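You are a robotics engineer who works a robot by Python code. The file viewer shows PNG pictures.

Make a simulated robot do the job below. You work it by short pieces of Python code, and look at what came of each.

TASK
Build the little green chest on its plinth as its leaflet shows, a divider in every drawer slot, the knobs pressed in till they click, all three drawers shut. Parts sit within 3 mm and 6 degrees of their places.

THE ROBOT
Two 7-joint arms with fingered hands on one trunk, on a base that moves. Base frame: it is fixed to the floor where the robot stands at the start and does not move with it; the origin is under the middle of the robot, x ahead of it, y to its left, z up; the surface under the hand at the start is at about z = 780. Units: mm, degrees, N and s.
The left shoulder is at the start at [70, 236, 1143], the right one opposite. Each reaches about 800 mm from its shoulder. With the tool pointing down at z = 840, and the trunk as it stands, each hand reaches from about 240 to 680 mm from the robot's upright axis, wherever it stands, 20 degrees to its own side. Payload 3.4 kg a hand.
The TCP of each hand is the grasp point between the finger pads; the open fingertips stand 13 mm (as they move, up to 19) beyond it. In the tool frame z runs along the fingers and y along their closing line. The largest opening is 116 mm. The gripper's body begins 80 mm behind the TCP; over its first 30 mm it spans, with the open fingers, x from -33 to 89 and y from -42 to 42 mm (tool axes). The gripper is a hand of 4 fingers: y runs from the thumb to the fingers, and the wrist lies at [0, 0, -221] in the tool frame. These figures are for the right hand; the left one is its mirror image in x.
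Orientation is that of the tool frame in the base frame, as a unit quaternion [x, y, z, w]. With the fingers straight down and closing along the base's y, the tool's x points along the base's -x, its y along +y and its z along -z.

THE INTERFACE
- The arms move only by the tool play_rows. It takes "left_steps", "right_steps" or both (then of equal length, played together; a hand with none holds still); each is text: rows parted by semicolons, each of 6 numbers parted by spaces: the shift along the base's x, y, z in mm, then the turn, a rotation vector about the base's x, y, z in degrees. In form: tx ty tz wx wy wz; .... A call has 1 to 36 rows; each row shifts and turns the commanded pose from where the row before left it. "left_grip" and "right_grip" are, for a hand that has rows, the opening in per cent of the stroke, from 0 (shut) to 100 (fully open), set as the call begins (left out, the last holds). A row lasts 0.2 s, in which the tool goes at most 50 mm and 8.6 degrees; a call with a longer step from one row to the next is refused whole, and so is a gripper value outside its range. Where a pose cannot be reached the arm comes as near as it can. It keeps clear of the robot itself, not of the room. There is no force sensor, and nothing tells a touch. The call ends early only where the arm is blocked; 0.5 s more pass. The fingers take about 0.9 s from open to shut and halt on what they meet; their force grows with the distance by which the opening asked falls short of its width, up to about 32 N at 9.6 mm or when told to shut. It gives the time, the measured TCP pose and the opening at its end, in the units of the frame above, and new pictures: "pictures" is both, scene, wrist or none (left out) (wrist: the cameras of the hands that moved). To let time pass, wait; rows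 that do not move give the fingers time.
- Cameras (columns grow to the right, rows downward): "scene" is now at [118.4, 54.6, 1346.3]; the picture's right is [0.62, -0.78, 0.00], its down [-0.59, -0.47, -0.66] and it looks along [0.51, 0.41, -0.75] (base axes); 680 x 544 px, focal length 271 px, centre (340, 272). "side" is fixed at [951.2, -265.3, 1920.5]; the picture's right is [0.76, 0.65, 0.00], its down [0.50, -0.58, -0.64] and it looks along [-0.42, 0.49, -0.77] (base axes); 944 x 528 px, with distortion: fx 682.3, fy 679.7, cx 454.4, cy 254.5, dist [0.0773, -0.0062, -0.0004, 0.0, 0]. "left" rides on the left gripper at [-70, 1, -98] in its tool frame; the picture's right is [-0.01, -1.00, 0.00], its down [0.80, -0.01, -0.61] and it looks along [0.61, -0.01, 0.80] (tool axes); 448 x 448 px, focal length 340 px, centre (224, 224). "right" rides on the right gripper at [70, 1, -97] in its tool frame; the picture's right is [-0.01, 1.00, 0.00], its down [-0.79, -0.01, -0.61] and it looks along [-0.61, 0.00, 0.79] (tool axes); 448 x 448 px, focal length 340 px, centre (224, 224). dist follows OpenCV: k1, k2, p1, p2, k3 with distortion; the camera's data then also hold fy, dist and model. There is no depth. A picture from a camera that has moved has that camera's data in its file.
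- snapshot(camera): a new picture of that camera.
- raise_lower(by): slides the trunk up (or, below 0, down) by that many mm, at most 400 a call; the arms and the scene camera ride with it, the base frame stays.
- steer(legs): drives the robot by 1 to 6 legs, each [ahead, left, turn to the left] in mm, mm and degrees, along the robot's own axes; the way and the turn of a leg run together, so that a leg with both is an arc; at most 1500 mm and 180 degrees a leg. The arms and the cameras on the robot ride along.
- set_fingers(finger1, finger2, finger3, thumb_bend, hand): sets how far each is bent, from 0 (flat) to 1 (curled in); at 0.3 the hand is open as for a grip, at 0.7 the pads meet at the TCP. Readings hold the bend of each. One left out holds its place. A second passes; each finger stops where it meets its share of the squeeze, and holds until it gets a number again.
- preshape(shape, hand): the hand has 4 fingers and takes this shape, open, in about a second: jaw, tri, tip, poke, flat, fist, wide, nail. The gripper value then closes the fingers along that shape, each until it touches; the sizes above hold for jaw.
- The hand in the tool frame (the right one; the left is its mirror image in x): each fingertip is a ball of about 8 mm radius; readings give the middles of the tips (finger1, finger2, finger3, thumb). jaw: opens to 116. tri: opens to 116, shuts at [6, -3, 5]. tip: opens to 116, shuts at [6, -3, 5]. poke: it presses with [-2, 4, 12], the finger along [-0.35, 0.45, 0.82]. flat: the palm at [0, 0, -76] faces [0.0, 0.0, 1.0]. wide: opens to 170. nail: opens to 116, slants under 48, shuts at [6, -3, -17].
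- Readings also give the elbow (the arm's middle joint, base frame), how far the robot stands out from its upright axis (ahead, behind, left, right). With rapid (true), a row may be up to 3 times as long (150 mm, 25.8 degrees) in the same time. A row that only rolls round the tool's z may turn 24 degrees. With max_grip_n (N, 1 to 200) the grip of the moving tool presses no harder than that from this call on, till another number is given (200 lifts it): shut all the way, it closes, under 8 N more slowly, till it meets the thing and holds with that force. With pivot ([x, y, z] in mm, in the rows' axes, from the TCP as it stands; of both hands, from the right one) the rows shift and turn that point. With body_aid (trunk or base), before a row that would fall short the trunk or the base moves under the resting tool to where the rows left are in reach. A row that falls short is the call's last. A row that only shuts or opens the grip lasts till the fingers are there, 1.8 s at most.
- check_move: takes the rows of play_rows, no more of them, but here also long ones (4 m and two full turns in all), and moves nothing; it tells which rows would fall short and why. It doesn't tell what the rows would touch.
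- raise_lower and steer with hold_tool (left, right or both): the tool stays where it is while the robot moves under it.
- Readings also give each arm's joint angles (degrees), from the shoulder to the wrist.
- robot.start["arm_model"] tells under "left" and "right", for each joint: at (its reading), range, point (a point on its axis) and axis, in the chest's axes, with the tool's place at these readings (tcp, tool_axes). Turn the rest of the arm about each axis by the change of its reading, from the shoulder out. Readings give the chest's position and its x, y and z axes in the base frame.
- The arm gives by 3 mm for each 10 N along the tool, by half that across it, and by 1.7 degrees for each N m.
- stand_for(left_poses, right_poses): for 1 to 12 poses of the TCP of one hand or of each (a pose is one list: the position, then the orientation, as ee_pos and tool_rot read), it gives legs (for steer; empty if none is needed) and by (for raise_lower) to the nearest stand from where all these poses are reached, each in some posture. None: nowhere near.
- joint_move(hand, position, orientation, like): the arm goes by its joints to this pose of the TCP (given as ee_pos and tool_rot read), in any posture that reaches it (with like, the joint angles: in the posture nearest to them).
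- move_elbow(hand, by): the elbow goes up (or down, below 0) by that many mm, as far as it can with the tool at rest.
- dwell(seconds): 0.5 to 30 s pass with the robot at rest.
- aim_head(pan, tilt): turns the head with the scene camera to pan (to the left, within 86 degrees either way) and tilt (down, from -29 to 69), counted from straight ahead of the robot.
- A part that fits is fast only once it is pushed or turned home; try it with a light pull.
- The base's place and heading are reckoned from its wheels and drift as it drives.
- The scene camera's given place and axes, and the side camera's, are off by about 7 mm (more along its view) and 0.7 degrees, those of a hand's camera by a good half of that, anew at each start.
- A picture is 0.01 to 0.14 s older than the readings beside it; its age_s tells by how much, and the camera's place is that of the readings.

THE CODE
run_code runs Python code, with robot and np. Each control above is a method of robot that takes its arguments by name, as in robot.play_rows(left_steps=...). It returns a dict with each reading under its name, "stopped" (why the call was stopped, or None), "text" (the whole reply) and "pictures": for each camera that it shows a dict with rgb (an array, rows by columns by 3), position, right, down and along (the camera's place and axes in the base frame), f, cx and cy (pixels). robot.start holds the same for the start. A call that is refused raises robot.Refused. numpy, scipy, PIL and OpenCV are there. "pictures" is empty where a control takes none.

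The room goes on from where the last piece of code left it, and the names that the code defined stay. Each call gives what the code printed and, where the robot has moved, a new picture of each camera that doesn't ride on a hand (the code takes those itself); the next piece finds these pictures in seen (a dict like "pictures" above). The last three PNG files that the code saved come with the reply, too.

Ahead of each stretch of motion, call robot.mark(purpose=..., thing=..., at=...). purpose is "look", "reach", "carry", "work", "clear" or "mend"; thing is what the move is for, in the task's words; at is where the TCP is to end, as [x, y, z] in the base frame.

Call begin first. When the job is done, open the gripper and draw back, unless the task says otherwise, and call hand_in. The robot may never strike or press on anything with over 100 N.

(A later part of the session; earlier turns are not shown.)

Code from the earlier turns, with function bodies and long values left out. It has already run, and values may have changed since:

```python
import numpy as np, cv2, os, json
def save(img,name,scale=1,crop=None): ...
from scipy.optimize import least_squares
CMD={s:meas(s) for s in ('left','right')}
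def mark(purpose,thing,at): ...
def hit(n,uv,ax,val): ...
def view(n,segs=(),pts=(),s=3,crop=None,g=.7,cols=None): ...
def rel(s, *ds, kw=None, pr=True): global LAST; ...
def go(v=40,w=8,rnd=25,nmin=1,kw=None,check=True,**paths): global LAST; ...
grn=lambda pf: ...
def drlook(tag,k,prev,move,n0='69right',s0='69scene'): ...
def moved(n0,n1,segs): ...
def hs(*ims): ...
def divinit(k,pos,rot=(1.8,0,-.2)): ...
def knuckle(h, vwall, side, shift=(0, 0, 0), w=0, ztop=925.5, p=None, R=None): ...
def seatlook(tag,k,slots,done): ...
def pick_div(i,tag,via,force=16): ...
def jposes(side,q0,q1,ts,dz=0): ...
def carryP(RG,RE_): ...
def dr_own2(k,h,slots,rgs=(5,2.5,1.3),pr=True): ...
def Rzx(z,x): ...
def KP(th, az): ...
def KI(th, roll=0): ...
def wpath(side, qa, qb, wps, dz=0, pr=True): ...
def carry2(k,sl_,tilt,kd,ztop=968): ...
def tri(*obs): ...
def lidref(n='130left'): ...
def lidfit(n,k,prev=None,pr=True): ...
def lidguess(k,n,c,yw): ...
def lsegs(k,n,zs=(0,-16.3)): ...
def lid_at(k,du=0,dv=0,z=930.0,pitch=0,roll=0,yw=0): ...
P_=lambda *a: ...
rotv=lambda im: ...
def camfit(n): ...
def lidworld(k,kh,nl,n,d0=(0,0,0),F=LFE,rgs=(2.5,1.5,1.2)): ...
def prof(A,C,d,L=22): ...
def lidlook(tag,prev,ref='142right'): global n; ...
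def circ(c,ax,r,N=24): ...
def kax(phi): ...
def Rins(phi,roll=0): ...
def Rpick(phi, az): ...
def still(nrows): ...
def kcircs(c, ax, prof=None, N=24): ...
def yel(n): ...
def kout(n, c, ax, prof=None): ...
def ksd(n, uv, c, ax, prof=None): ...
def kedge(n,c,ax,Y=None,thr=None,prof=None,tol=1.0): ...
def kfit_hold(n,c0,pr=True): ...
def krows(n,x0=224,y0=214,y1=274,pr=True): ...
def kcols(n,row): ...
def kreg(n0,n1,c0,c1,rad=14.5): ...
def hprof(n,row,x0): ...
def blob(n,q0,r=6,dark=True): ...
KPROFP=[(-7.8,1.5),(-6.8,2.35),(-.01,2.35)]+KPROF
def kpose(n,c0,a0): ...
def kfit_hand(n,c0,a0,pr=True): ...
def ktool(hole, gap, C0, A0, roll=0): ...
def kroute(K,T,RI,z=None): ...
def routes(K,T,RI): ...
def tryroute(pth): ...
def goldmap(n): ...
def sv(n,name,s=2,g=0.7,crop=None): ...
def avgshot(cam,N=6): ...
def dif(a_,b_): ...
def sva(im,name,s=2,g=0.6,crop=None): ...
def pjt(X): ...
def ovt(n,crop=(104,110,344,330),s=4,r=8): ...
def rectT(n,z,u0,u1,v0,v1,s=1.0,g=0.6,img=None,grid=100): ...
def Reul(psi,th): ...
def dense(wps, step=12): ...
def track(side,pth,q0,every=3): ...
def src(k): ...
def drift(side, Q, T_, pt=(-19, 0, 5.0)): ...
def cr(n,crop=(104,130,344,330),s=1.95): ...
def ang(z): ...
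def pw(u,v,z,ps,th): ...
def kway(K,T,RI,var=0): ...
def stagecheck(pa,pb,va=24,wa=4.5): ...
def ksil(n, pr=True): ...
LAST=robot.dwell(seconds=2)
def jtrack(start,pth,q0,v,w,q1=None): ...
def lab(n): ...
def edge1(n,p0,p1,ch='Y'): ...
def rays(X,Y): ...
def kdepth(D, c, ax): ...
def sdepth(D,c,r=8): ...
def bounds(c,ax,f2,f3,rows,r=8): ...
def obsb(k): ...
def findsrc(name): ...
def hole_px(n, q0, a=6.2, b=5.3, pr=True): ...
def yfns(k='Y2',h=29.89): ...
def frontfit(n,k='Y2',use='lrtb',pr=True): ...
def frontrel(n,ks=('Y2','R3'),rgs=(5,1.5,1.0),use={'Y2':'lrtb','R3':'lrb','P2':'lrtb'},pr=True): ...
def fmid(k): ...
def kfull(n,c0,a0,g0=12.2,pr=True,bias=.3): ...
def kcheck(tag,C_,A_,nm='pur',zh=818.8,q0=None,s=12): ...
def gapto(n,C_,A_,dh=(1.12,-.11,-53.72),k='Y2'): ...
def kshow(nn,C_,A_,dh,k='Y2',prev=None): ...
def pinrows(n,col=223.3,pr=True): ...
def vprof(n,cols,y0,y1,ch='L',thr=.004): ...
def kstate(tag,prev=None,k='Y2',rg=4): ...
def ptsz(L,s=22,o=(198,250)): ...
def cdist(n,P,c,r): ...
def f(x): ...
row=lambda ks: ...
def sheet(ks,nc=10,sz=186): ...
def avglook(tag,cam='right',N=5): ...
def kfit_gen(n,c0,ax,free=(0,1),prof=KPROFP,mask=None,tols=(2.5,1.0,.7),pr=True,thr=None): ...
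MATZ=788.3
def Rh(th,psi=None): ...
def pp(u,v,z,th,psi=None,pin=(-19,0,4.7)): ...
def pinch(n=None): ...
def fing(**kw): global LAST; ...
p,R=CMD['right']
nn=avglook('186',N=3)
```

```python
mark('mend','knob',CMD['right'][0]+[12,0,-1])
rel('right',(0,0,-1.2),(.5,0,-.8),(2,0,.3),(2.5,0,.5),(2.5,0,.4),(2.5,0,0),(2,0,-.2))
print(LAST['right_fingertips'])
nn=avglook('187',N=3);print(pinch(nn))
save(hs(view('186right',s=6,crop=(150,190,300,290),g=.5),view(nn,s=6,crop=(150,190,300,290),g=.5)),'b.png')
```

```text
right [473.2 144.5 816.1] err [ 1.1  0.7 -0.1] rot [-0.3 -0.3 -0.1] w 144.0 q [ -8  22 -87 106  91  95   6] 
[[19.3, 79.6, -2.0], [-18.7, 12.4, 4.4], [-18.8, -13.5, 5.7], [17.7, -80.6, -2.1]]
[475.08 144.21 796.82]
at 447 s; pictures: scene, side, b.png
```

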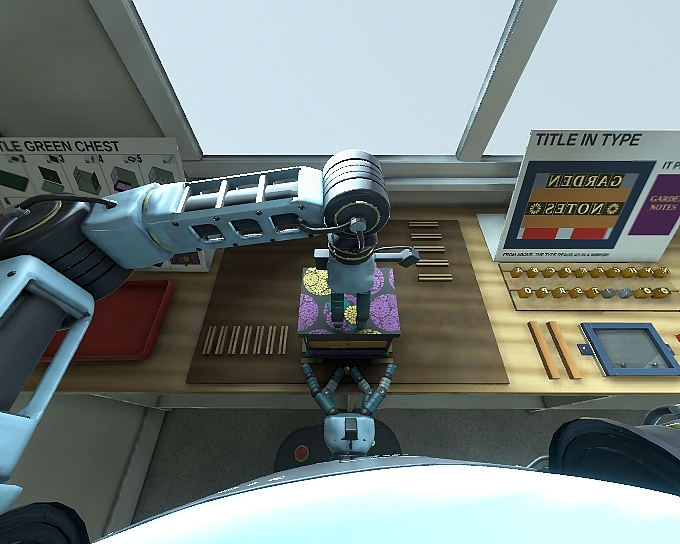

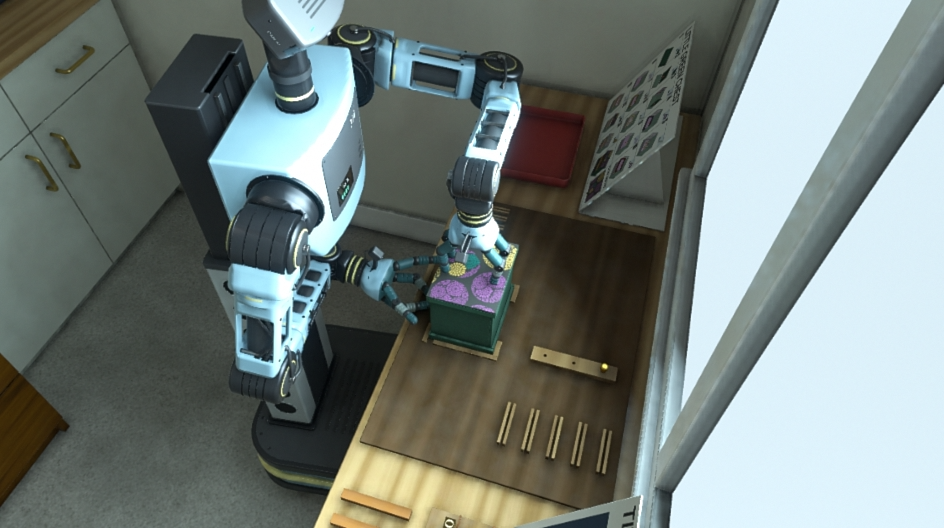

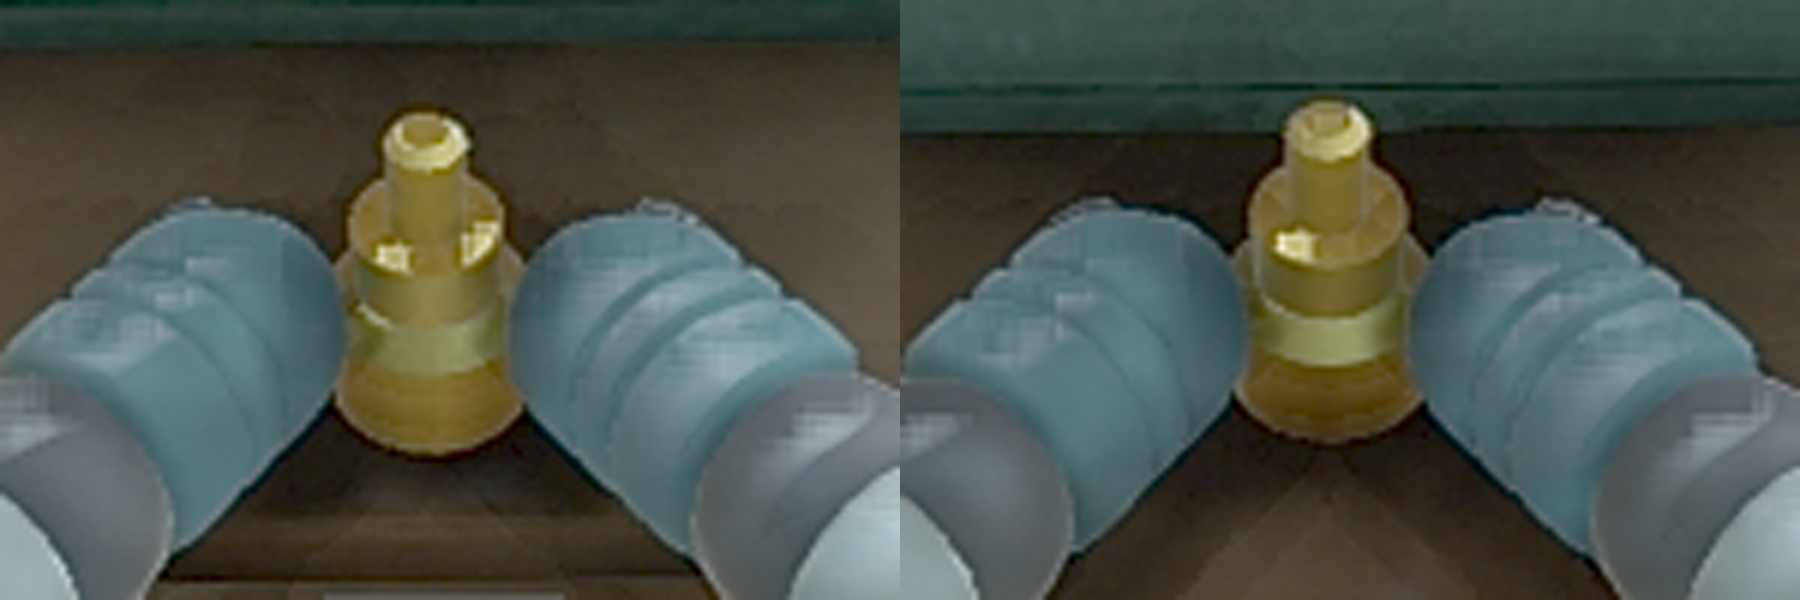

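```python
mark('mend','knob',CMD['right'][0]+[-20,0,15])
rel('right',(-2,0,.4),(-4.5,0,0),(-4.5,0,0),(-2,0,0))
fing(finger2=.635,finger3=.635)
nn=avglook('188',N=2);print(pinch(nn));c188=kfit_gen(nn,np.r_[pinch(nn)[:2]+[2.7,.4],805.2],[0,0,1])
d=np.r_[c188[0]-11.5,c188[1],MATZ+23]-pinch(nn);print(d)
p,R=CMD['right']
go(right=[(p+[-4,0,4],R),(p+d,R)],v=6,rnd=3)
nn=avglook('189',N=2);print(pinch(nn));c189=kfit_gen(nn,c188,[0,0,1])
save(hs(view('188right',s=6,crop=(150,170,300,290),g=.5),view(nn,s=6,crop=(150,170,300,290),g=.5)),'b.png')
```

```text
right [459.4 144.5 816.2] err [ 0.3  0.8 -0.4] rot [-0.3 -0.3 -0.1] w 144.0 q [ -9  22 -89 106  90  96   6] 
144.0 [0.15, 0.63, 0.63, 0.15] [[19.3, 79.6, -2.0], [-18.8, 18.4, 4.7], [-18.5, -16.9, 5.1], [17.7, -80.6, -2.1]] None
[462.11 143.89 796.71]
188right shoulder [465.63 144.86 805.2 ] 269 res -0.03 0.32
[-7.97  0.97 14.59]
right [450.7 145.2 830.1] err [-0.4  0.5 -1.1] rot [-0.2 -0.2 -0.2] w 144.0 q [-10  22 -90 108  88  97   4] 
[452.26 145.2  810.77]
189right shoulder [465.12 145.14 805.2 ] 218 res 0.0 0.42
at 453 s; pictures: scene, side, b.png
```

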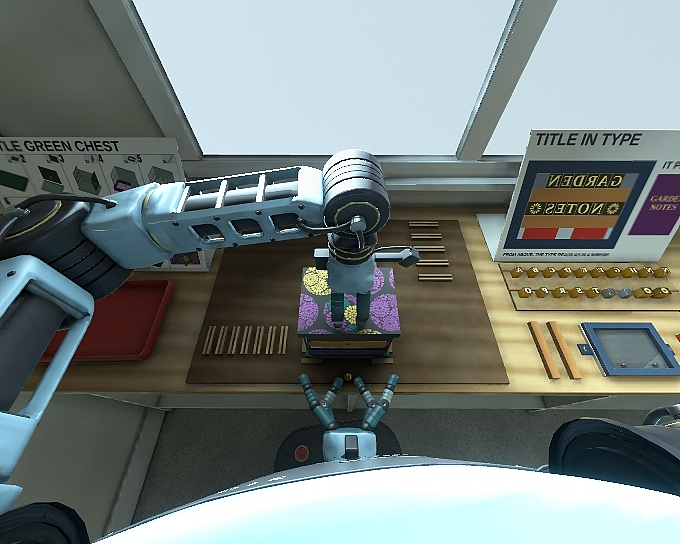

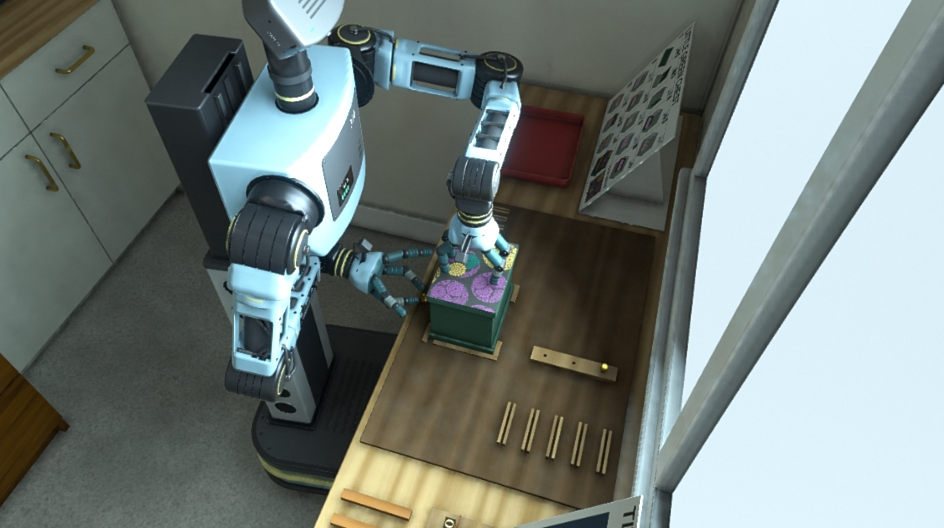

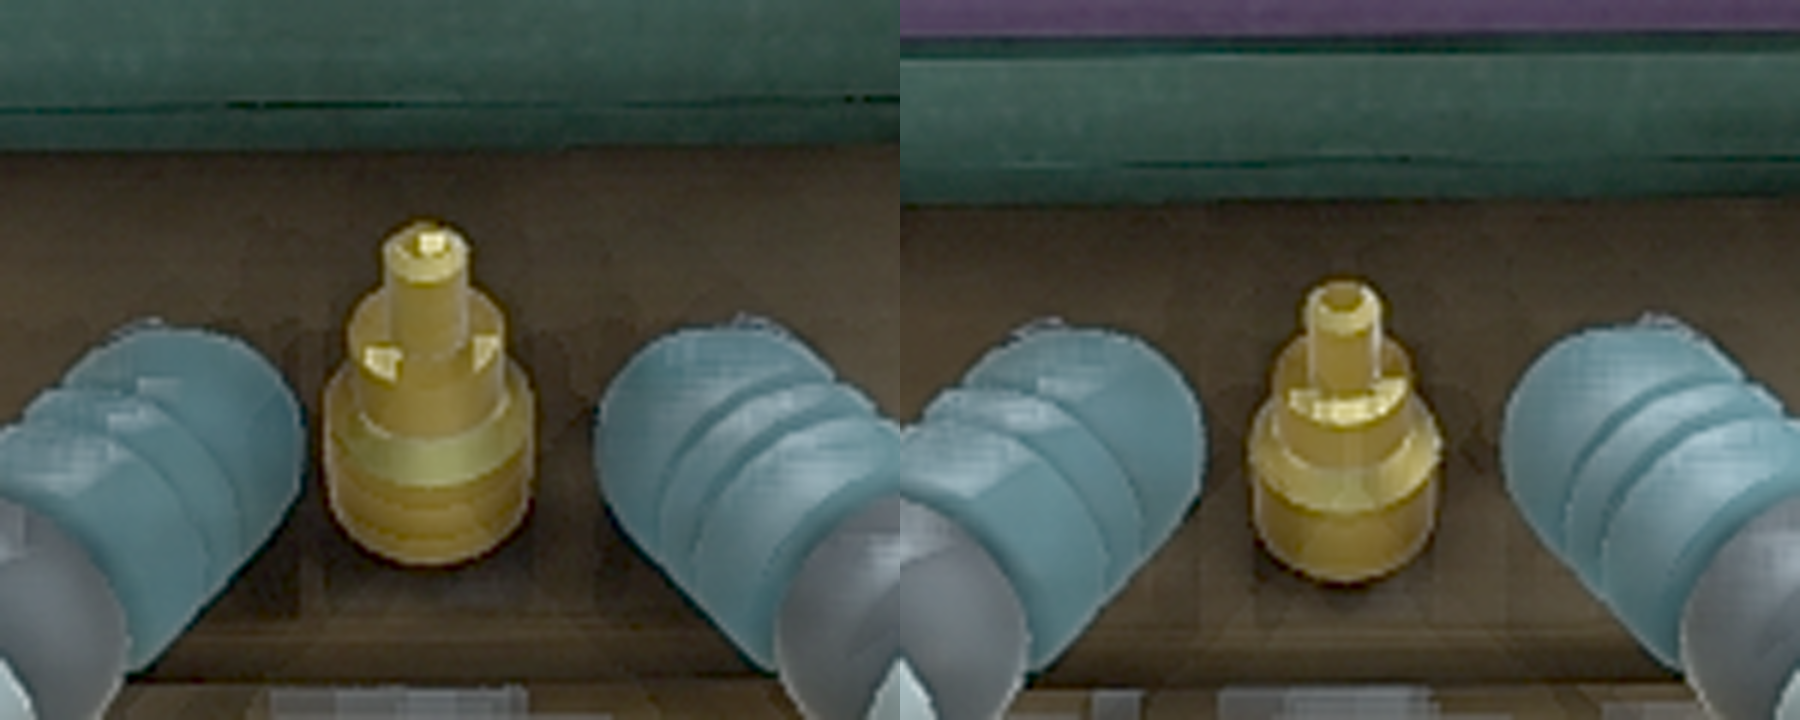

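```python
fing(finger2=.692,finger3=.692)
mark('mend','knob',CMD['right'][0]+[19,0,0])
rel('right',(2.5,.4,.4),(3,.1,0),(2.5,0,0),(2.5,0,0),(2.5,0,0),(2.5,0,0),(2,0,0),(1.5,0,0))
fing(finger2=.62,finger3=.62)
nn=avglook('190',N=2);print(pinch(nn))
save(view(nn,s=8,crop=(140,170,310,310),g=.5),'b.png')
```

```text
144.0 [0.15, 0.67, 0.68, 0.15] [[19.3, 79.6, -2.0], [-18.3, 12.5, 5.2], [-19.2, -10.9, 5.2], [17.7, -80.6, -2.1]] None
right [470.2 145.8 831.1] err [ 0.   0.5 -0.5] rot [-0.2 -0.3 -0. ] w 144.0 q [ -9  22 -88 110  90  95   3] 
144.0 [0.15, 0.64, 0.64, 0.15] [[19.3, 79.6, -2.0], [-19.2, 16.9, 4.9], [-18.5, -15.6, 5.0], [17.7, -80.6, -2.1]] None
[472.75 145.49 811.58]
at 463 s; pictures: scene, side, b.png
```

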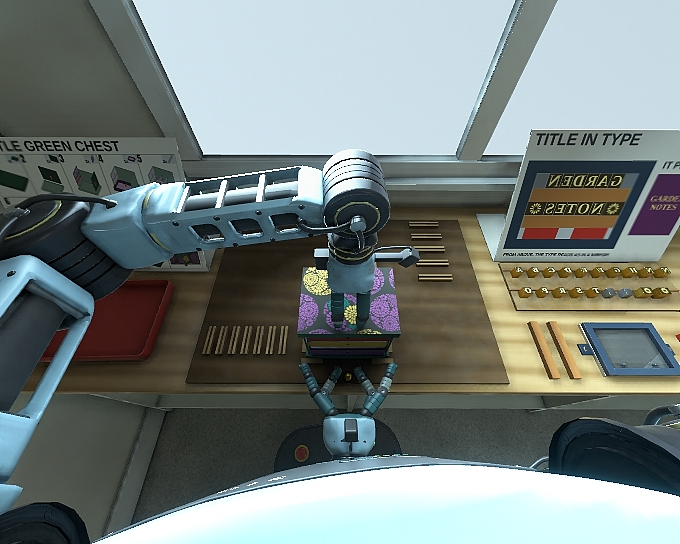

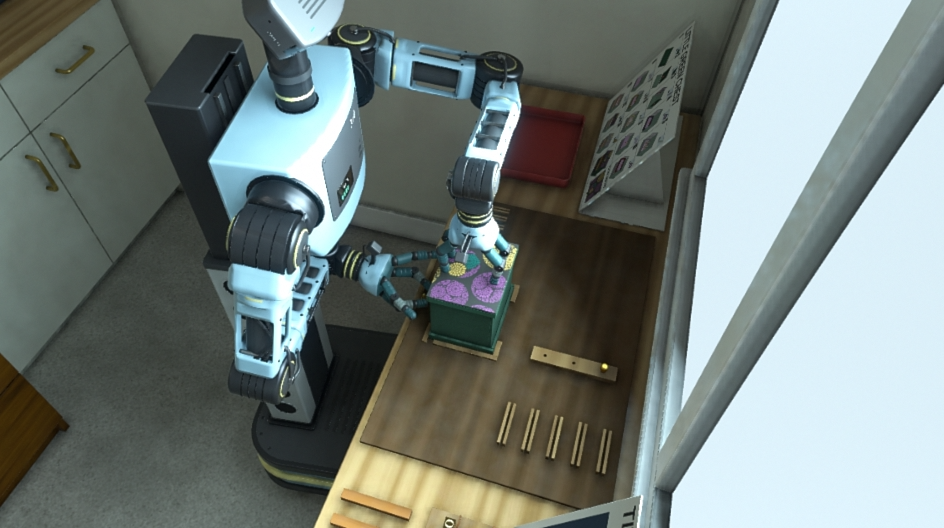

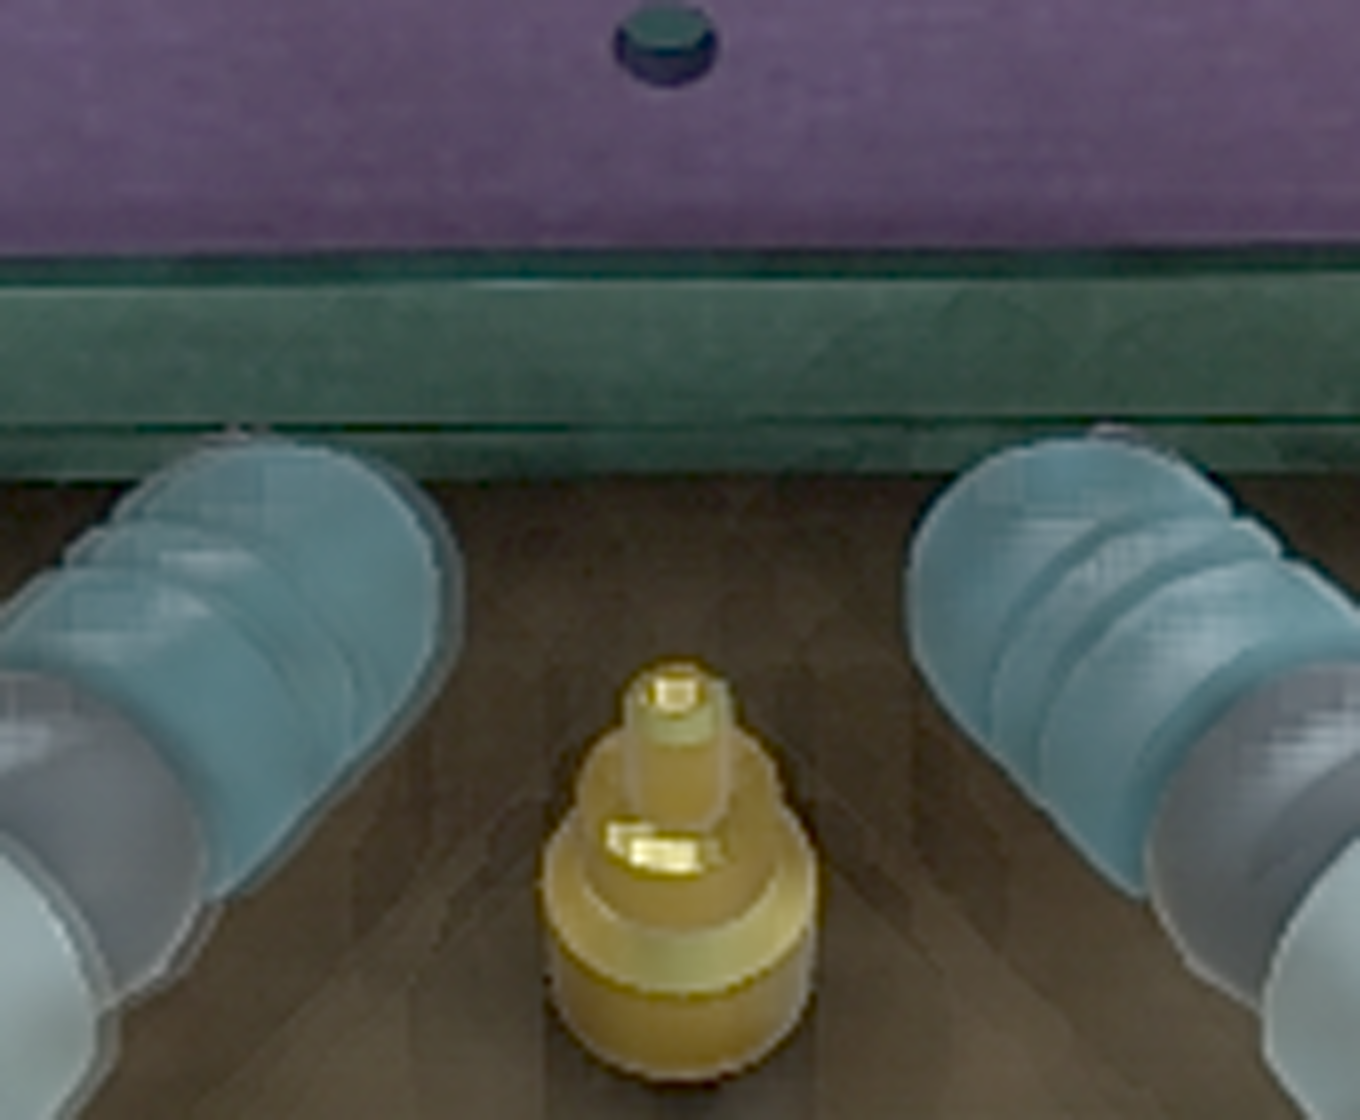

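```python
nn=avglook('191',N=2);print(pinch(nn))
c0=hit(nn,(224.3,269),'z',805.2);c191=kfit_gen(nn,c0,[0,0,1])
r=robot.check_move(right_steps='0 0 0 0 0 0');print(r.get('right_fingertips'),r.get('right_bend'))
save(view(nn,kcircs(c191,[0,0,1],prof=KPROFP),s=8,crop=(140,170,310,310),g=.5),'b.png')
```

```text
[472.75 145.49 811.58]
191right shoulder [467.11 145.56 805.2 ] 223 res 0.16 0.34
None None
at 465 s; pictures: scene, side, b.png
```

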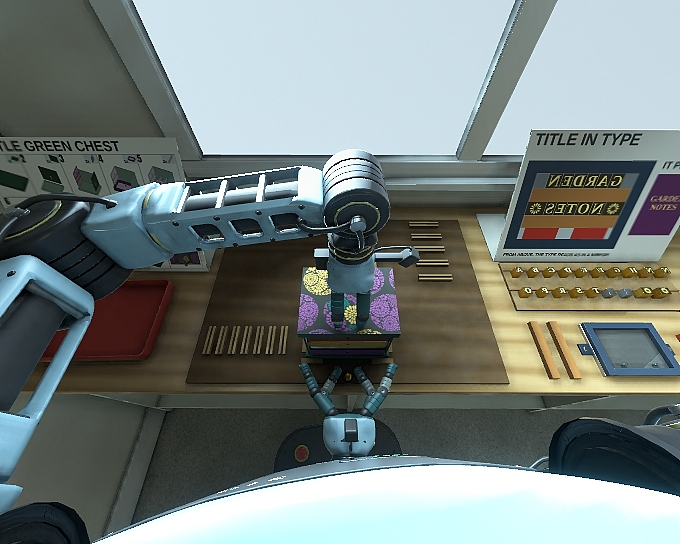

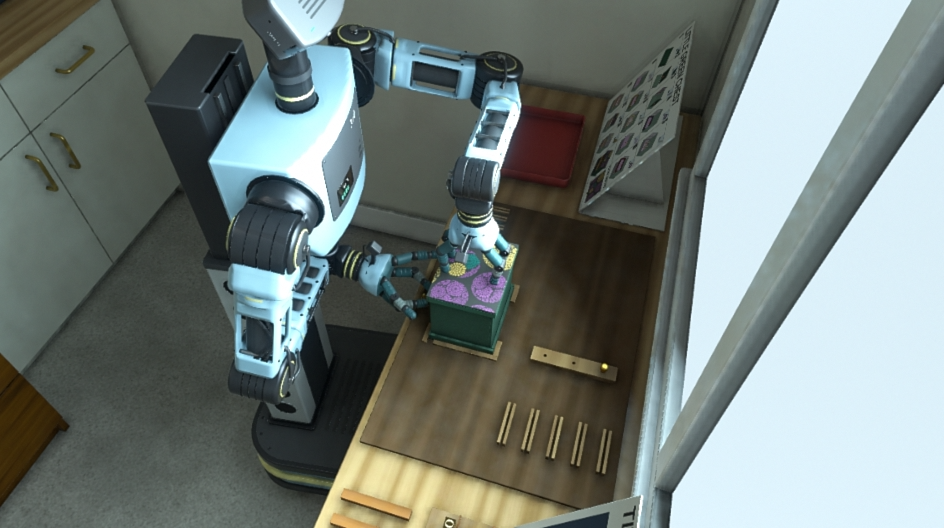

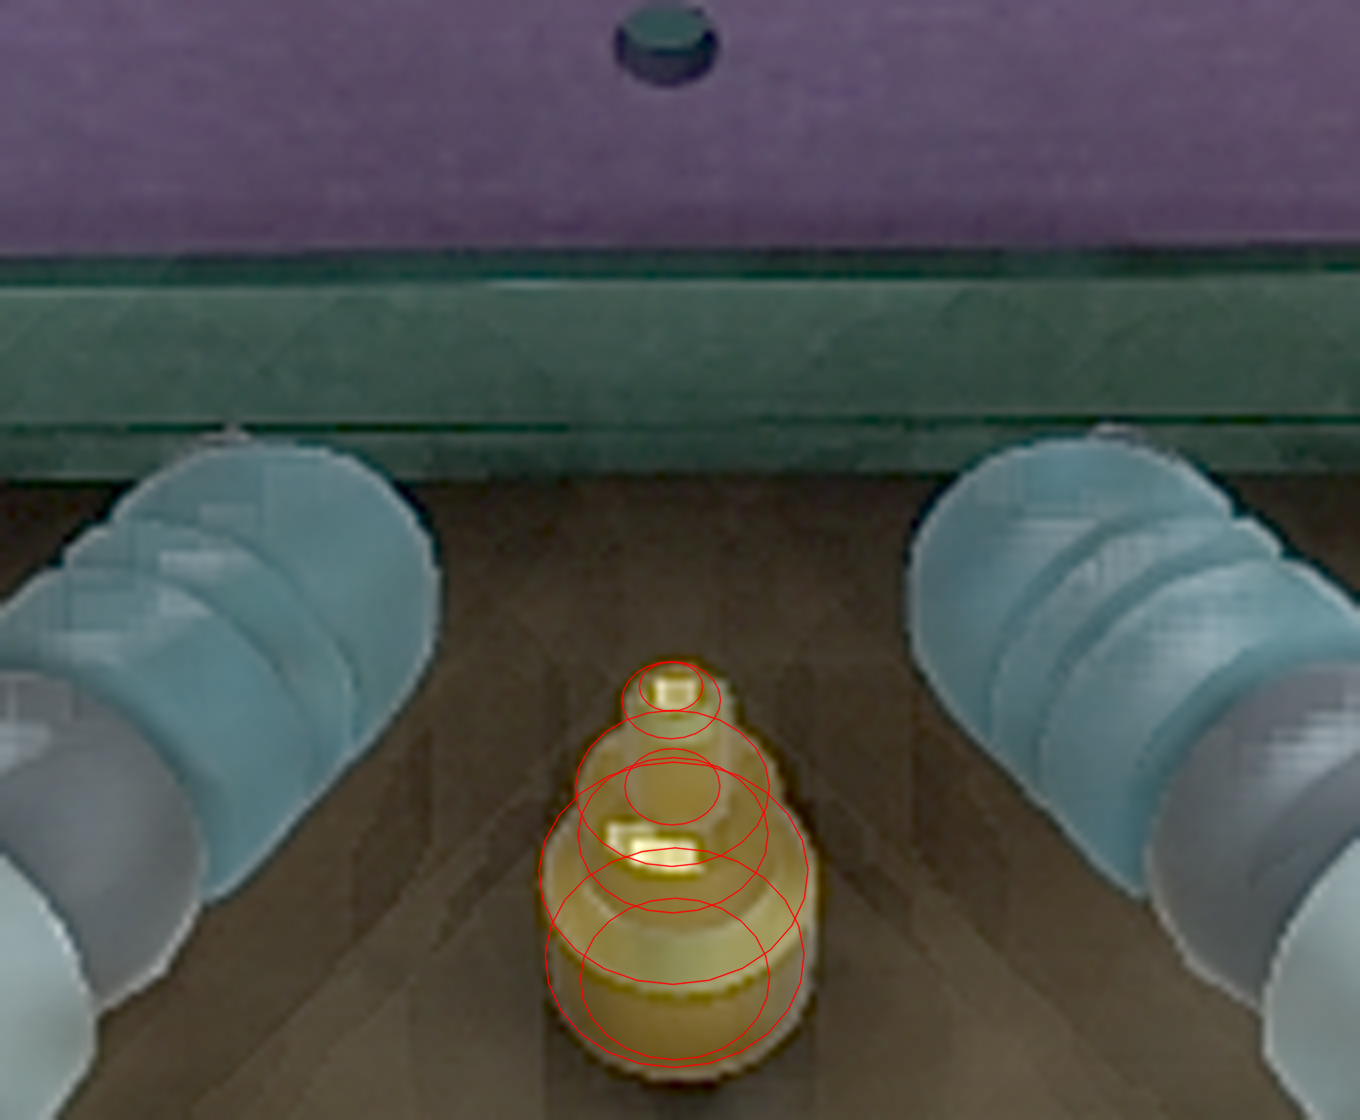

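```python
mark('mend','knob',CMD['right'][0]+[7,0,-1])
rel('right',(-4,-.1,-.3),(-9,-.1,-.6),(-4.5,0,-.3),kw=dict(max_grip_n=9))
fing(finger2=.694,finger3=.694)
rel('right',(3,0,0),(3.5,0,0),(3.5,0,0),(3.5,0,0),(3,0,0),(3,0,0),(2.5,0,0),(2,0,0))
print(LAST['right_fingertips'])
nn=avglook('192',N=2);print(pinch(nn))
save(view(nn,s=8,crop=(140,170,310,310),g=.5),'b.png')
```

```text
right [453.4 145.5 828.8] err [ 0.7  0.5 -1.6] rot [-0.2 -0.4 -0. ] w 144.0 q [-10  22 -90 108  89  97   4] 
144.0 [0.15, 0.68, 0.68, 0.15] [[19.3, 79.6, -2.0], [-19.2, 10.7, 5.8], [-19.0, -10.0, 4.9], [17.7, -80.6, -2.1]] None
right [475.8 145.  830.3] err [-0.8  0.  -0.1] rot [-0.3 -0.2  0.1] w 144.0 q [ -8  22 -88 109  91  95   4] 
[[19.3, 79.6, -2.0], [-19.3, 9.9, 5.1], [-19.0, -10.0, 4.9], [17.7, -80.6, -2.1]]
[478.68 144.95 810.92]
at 472 s; pictures: scene, side, b.png
```

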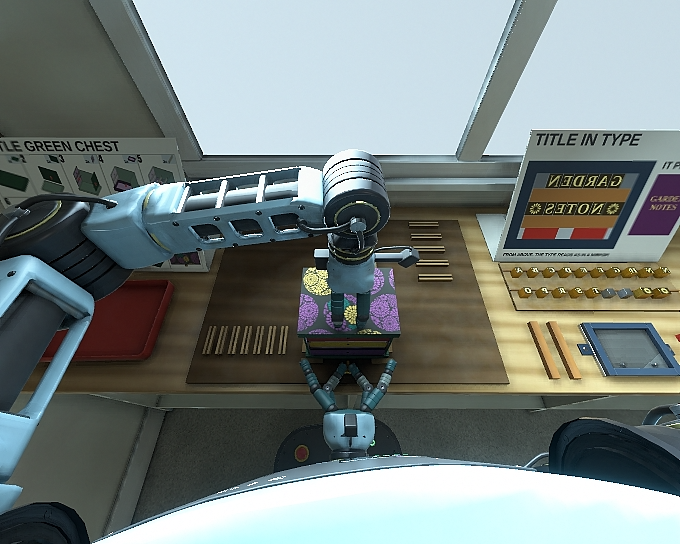

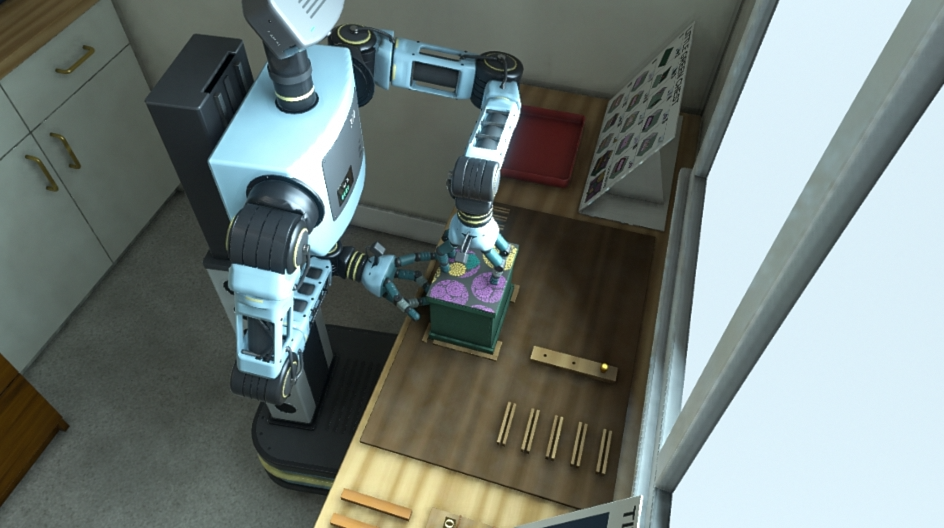

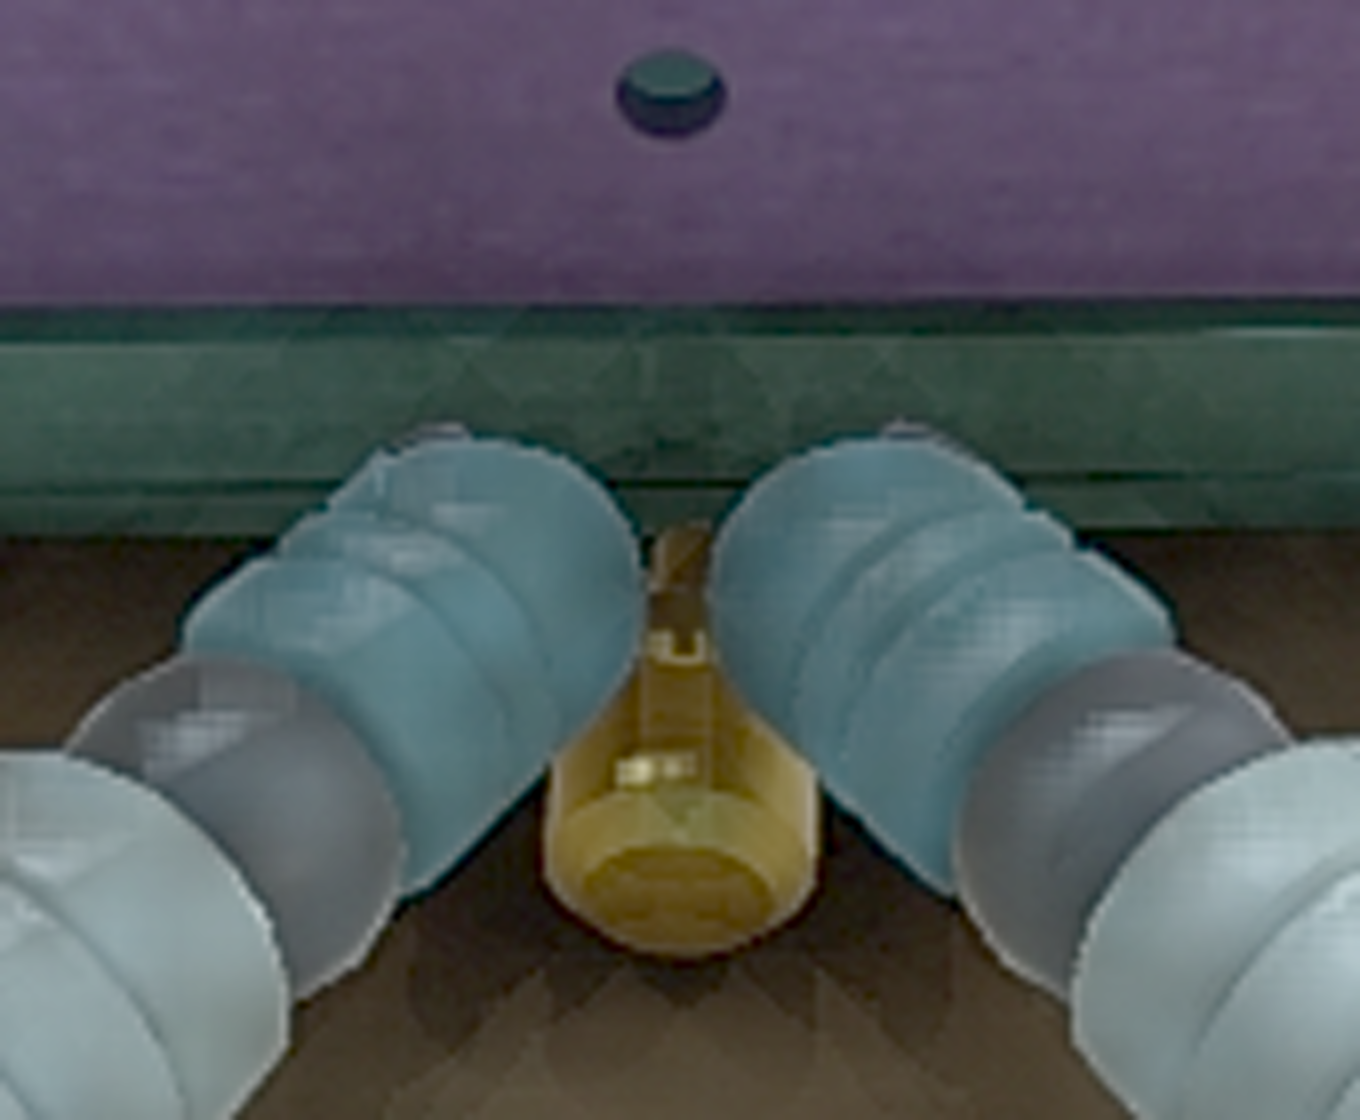

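```python
fing(finger2=.625,finger3=.625)
nn=avglook('193',N=2);nn=avglook('193',N=4);print(pinch(nn))
KP2=[(-7.9,1.55),(-6.8,2.5),(-.01,2.5),(0,5.0),(3.9,5.0),(7,7.0),(14.8,7.0),(17,5.1)]
def kfit_lie(n,c0,psi=0,tilt=0,prof=KP2,zax=None,mask=None,tols=(2.5,1.0,.7),freez=False):
    x=np.r_[c0[0],c0[1],psi,tilt,0.]
    def un(x):
        ax=Reul(x[2],x[3]).apply([0,0,1]);t=np.radians(x[3]);z=(MATZ if zax is None else zax)+x[4]+7*np.cos(t)-(7 if t>0 else 14.8)*np.sin(t)
        return np.array([x[0],x[1],z]),ax
    for tol in tols:
        P=kedge(n,*un(x),prof=prof,tol=tol)
        if mask is not None: P=P[mask(P)]
        s=least_squares(lambda x_:np.r_[ksd(n,P,*un(x_),prof),(x_[3]-tilt)*.5,x_[4]*(0.1 if freez else 30)],x,loss='soft_l1',f_scale=.15);x=s.x
    c,ax=un(x);print(n,'shoulder',c.round(2),'yaw,tilt,dz',x[2:].round(2),len(P),np.mean(s.fun).round(2),np.std(s.fun).round(2));return c,ax
save(view(nn,s=10,crop=(170,210,280,310),g=.5),'b.png')
print(hit(nn,(225.5,281),'z',MATZ+7))
cL,aL=kfit_lie(nn,hit(nn,(225.5,281),'z',MATZ+7)+[17,0,0])
save(hs(view(nn,s=9,crop=(175,210,275,310),g=.5),view(nn,kcircs(cL,aL,prof=KP2),s=9,crop=(175,210,275,310),g=.5)),'b.png')
```

```text
144.0 [0.15, 0.64, 0.64, 0.15] [[19.3, 79.6, -2.0], [-18.8, 17.1, 5.0], [-19.0, -16.0, 4.7], [17.7, -80.6, -2.1]] None
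[479.19 144.61 809.92]
[473.03 143.94 795.3 ]
193right shoulder [489.41 143.74 794.71] yaw,tilt,dz [-3.21  4.65 -0.  ] 205 -0.22 0.34
at 478 s; pictures: scene, side, b.png
```

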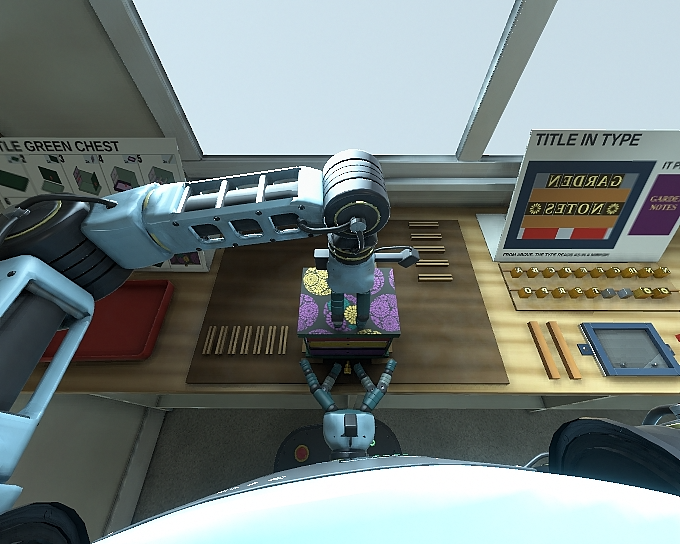

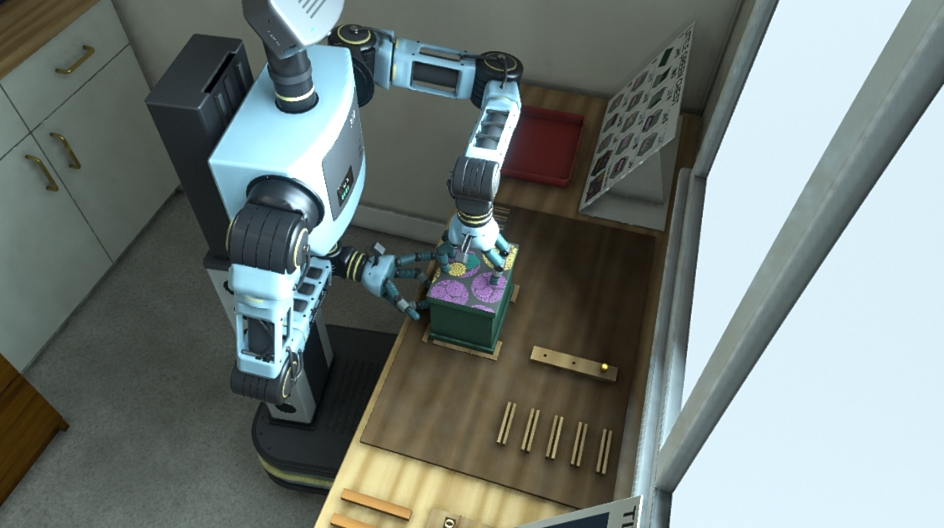

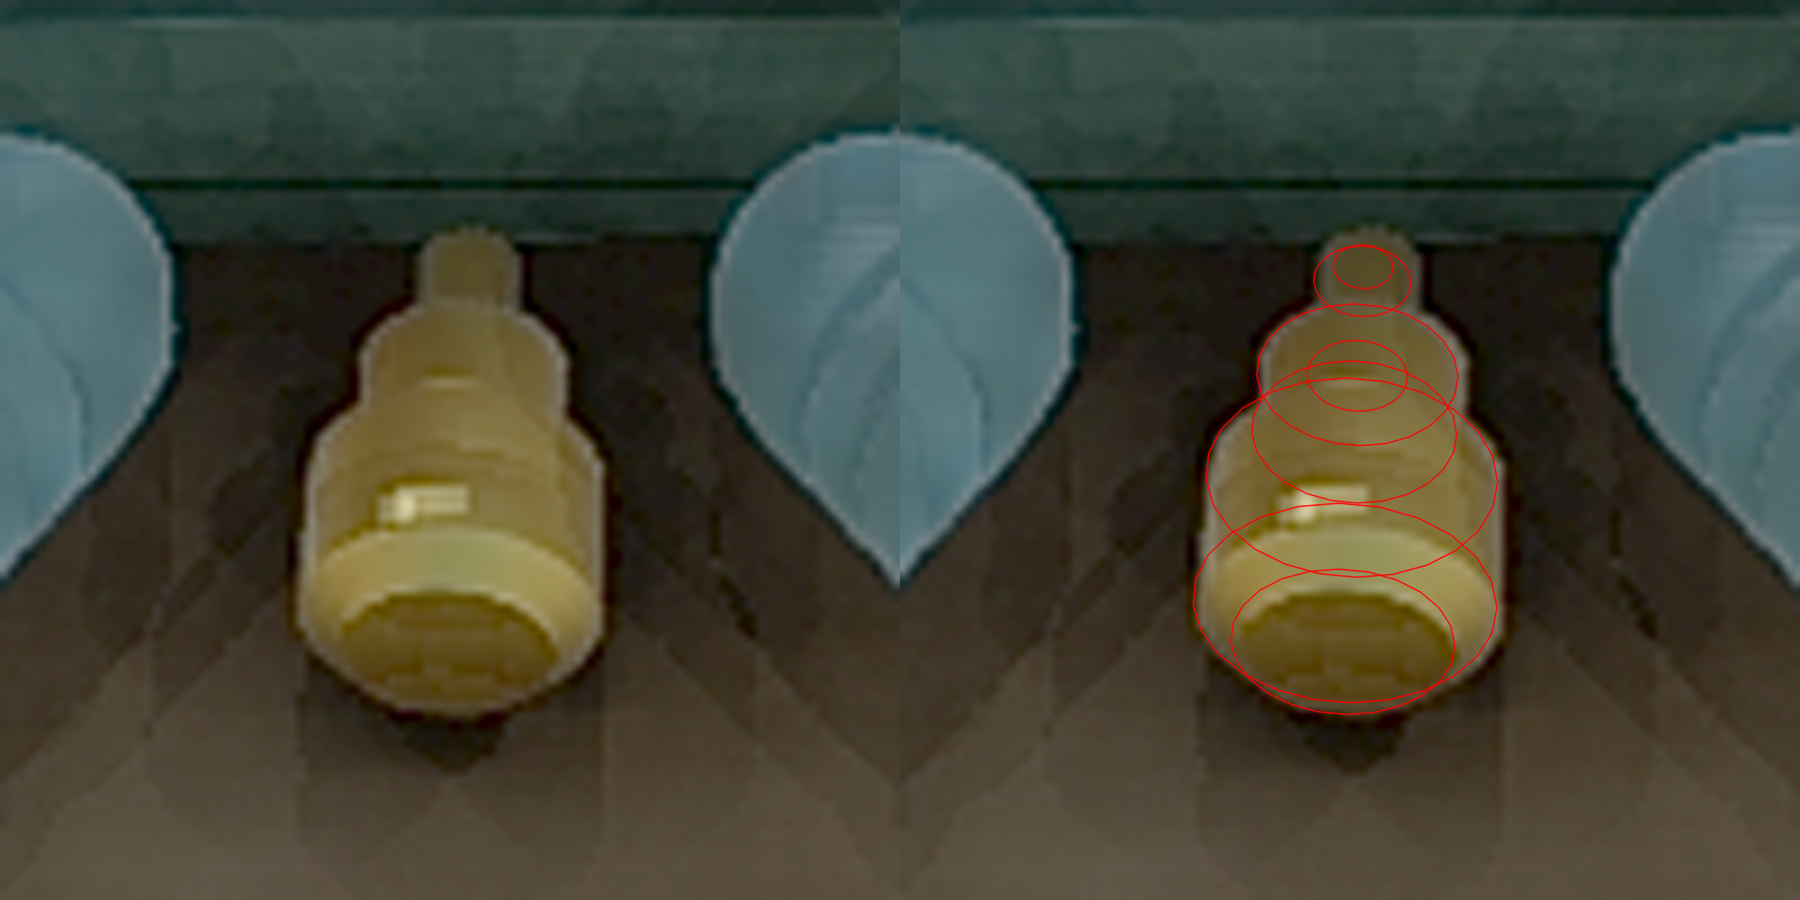

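```python
def kfit_lie(n,c0,psi=0,tilt=0,prof=KP2,zax=None,mask=None,tols=(2.5,1.0,.7),wz=30,wt=30,bias=.12):
    x=np.r_[c0[0],c0[1],psi,tilt,0.]
    def un(x):
        ax=Reul(x[2],x[3]).apply([0,0,1]);t=np.radians(x[3]);z=(MATZ if zax is None else zax)+x[4]+7*np.cos(t)-(7 if t>0 else 14.8)*np.sin(t)
        return np.array([x[0],x[1],z]),ax
    for tol in tols:
        P=kedge(n,*un(x),prof=prof,tol=tol)
        if mask is not None: P=P[mask(P)]
        s=least_squares(lambda x_:np.r_[ksd(n,P,*un(x_),prof)+bias,(x_[3]-tilt)*wt,x_[4]*wz],x,loss='soft_l1',f_scale=.15);x=s.x
    c,ax=un(x);print(n,'shoulder',c.round(2),'yaw,tilt,dz',x[2:].round(2),len(P),np.mean(s.fun).round(2),np.std(s.fun).round(2));return c,ax
cL,aL=kfit_lie(nn,cL,psi=-3)
kfit_lie(nn,cL,psi=-3,wz=.05)
print('plinth foot',hit(nn,(205,vprof(nn,np.arange(198,210),233,242,thr=.01)[0][0]),'z',MATZ).round(2))
save(hs(view(nn,s=9,crop=(175,210,275,310),g=.5),view(nn,kcircs(cL,aL,prof=KP2),s=9,crop=(175,210,275,310),g=.5)),'b.png')
```

```text
193right shoulder [489.5  143.96 795.3 ] yaw,tilt,dz [-2.16  0.   -0.  ] 185 -0.11 0.24
193right shoulder [492.33 143.5  791.27] yaw,tilt,dz [-3.56 -0.   -4.03] 215 -0.02 0.27
plinth foot [504.45 153.48 788.3 ]
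at 478 s; pictures: b.png
```

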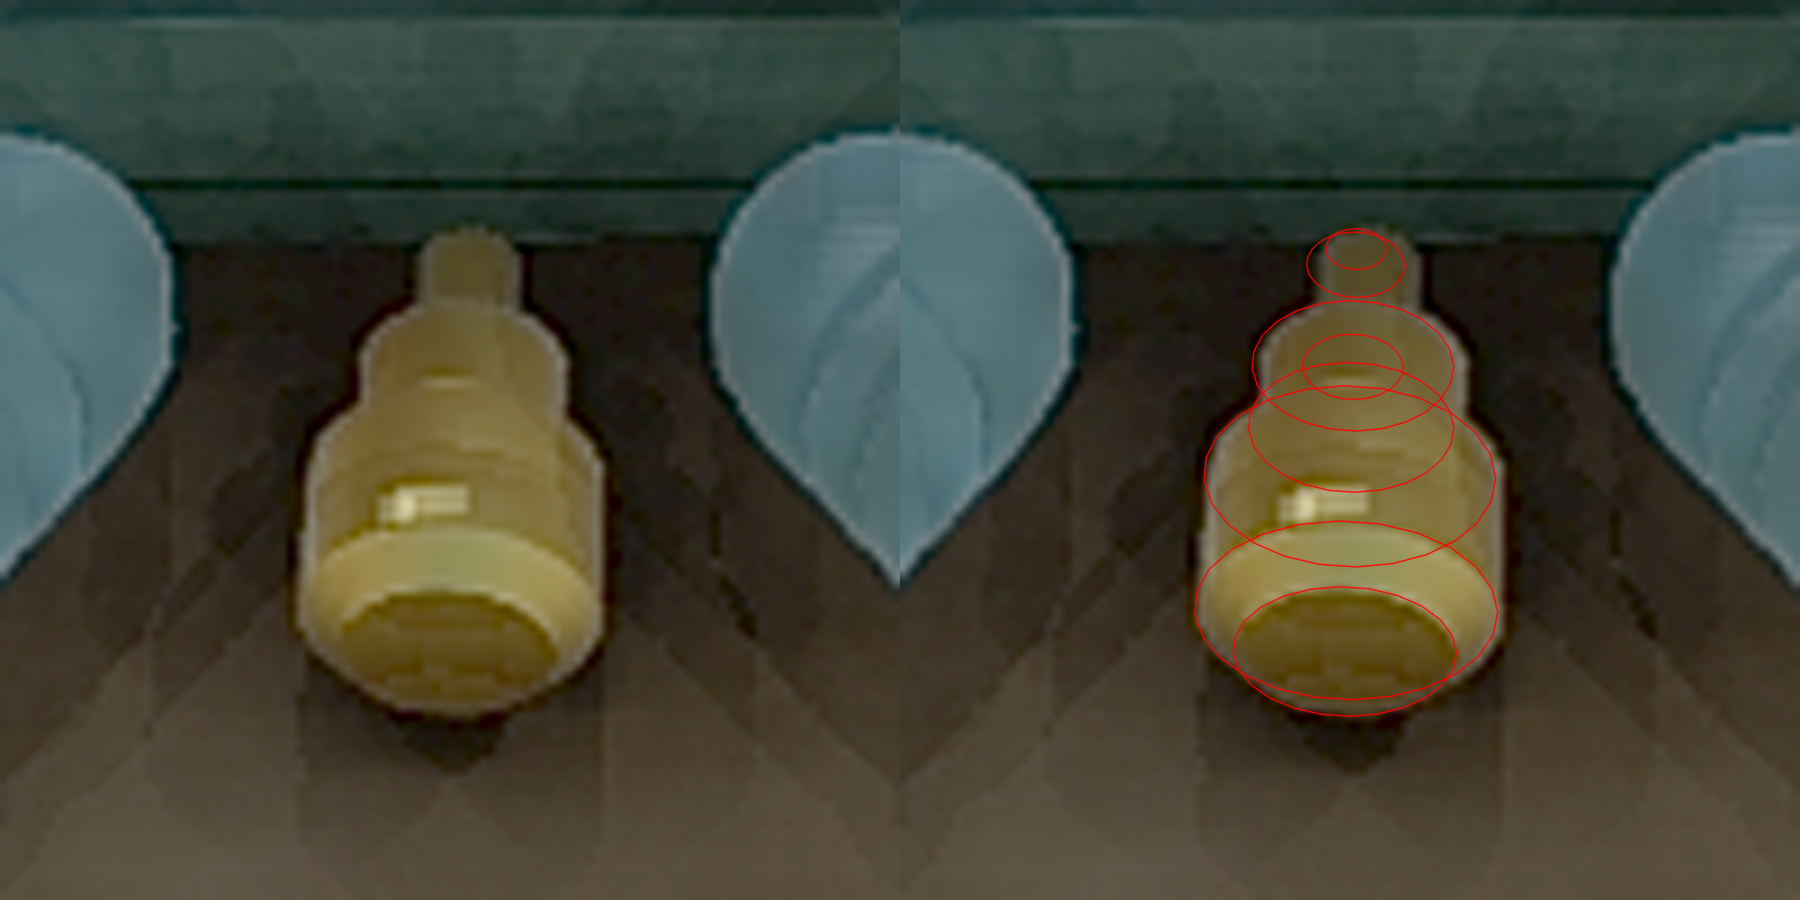

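```python
def goto_pinch(n,X,th,psi=None,via=None,**k):
    # relative move: measured pinch -> X, commanded attitude (th,psi)
    p,R=CMD['right'];cp=p+R.apply([-19,0,4.7]);off=cp-pinch(n)
    pth=[pp(*(np.asarray(q,float)+off),th,psi) for q in (via or [])+[X]]
    return go(right=pth,**k)
mark('reach','knob',pp(475.2,144.5,796.8,6,-4)[0])
goto_pinch(nn,(475.2,144.5,MATZ+8.6),6,-4,v=6,w=2)
nn=avglook('194',N=4);print(pinch(nn),LAST['right_fingertips'])
cL,aL=kfit_lie(nn,cL,psi=-3.5)
print('s',(cL-pinch(nn))@aL,'pinch-axis',(pinch(nn)-(cL-((cL-pinch(nn))@aL)*aL)).round(2))
save(hs(view(nn,s=7,crop=(160,185,290,290),g=.5),view(nn,kcircs(cL,aL,prof=KP2),s=7,crop=(160,185,290,290),g=.5)),'b.png');save(view(nn,s=3,g=.55),'a.png')
```

```text
right [473.7 146.4 816. ] err [ 1.7  1.3 -1.3] rot [-0.1  0.1 -0.3] w 144.0 q [ -9  18 -87 103  89  98   7] 
[476.59 145.48 796.46] [[19.3, 79.6, -2.0], [-18.9, 19.7, 4.0], [-19.3, -19.6, 5.4], [17.7, -80.6, -2.1]]
194right shoulder [489.47 144.42 795.3 ] yaw,tilt,dz [-5.11  0.   -0.  ] 181 -0.14 0.22
s 12.92303539556264 pinch-axis [-0.01 -0.09  1.16]
at 482 s; pictures: scene, side, b.png, a.png
```

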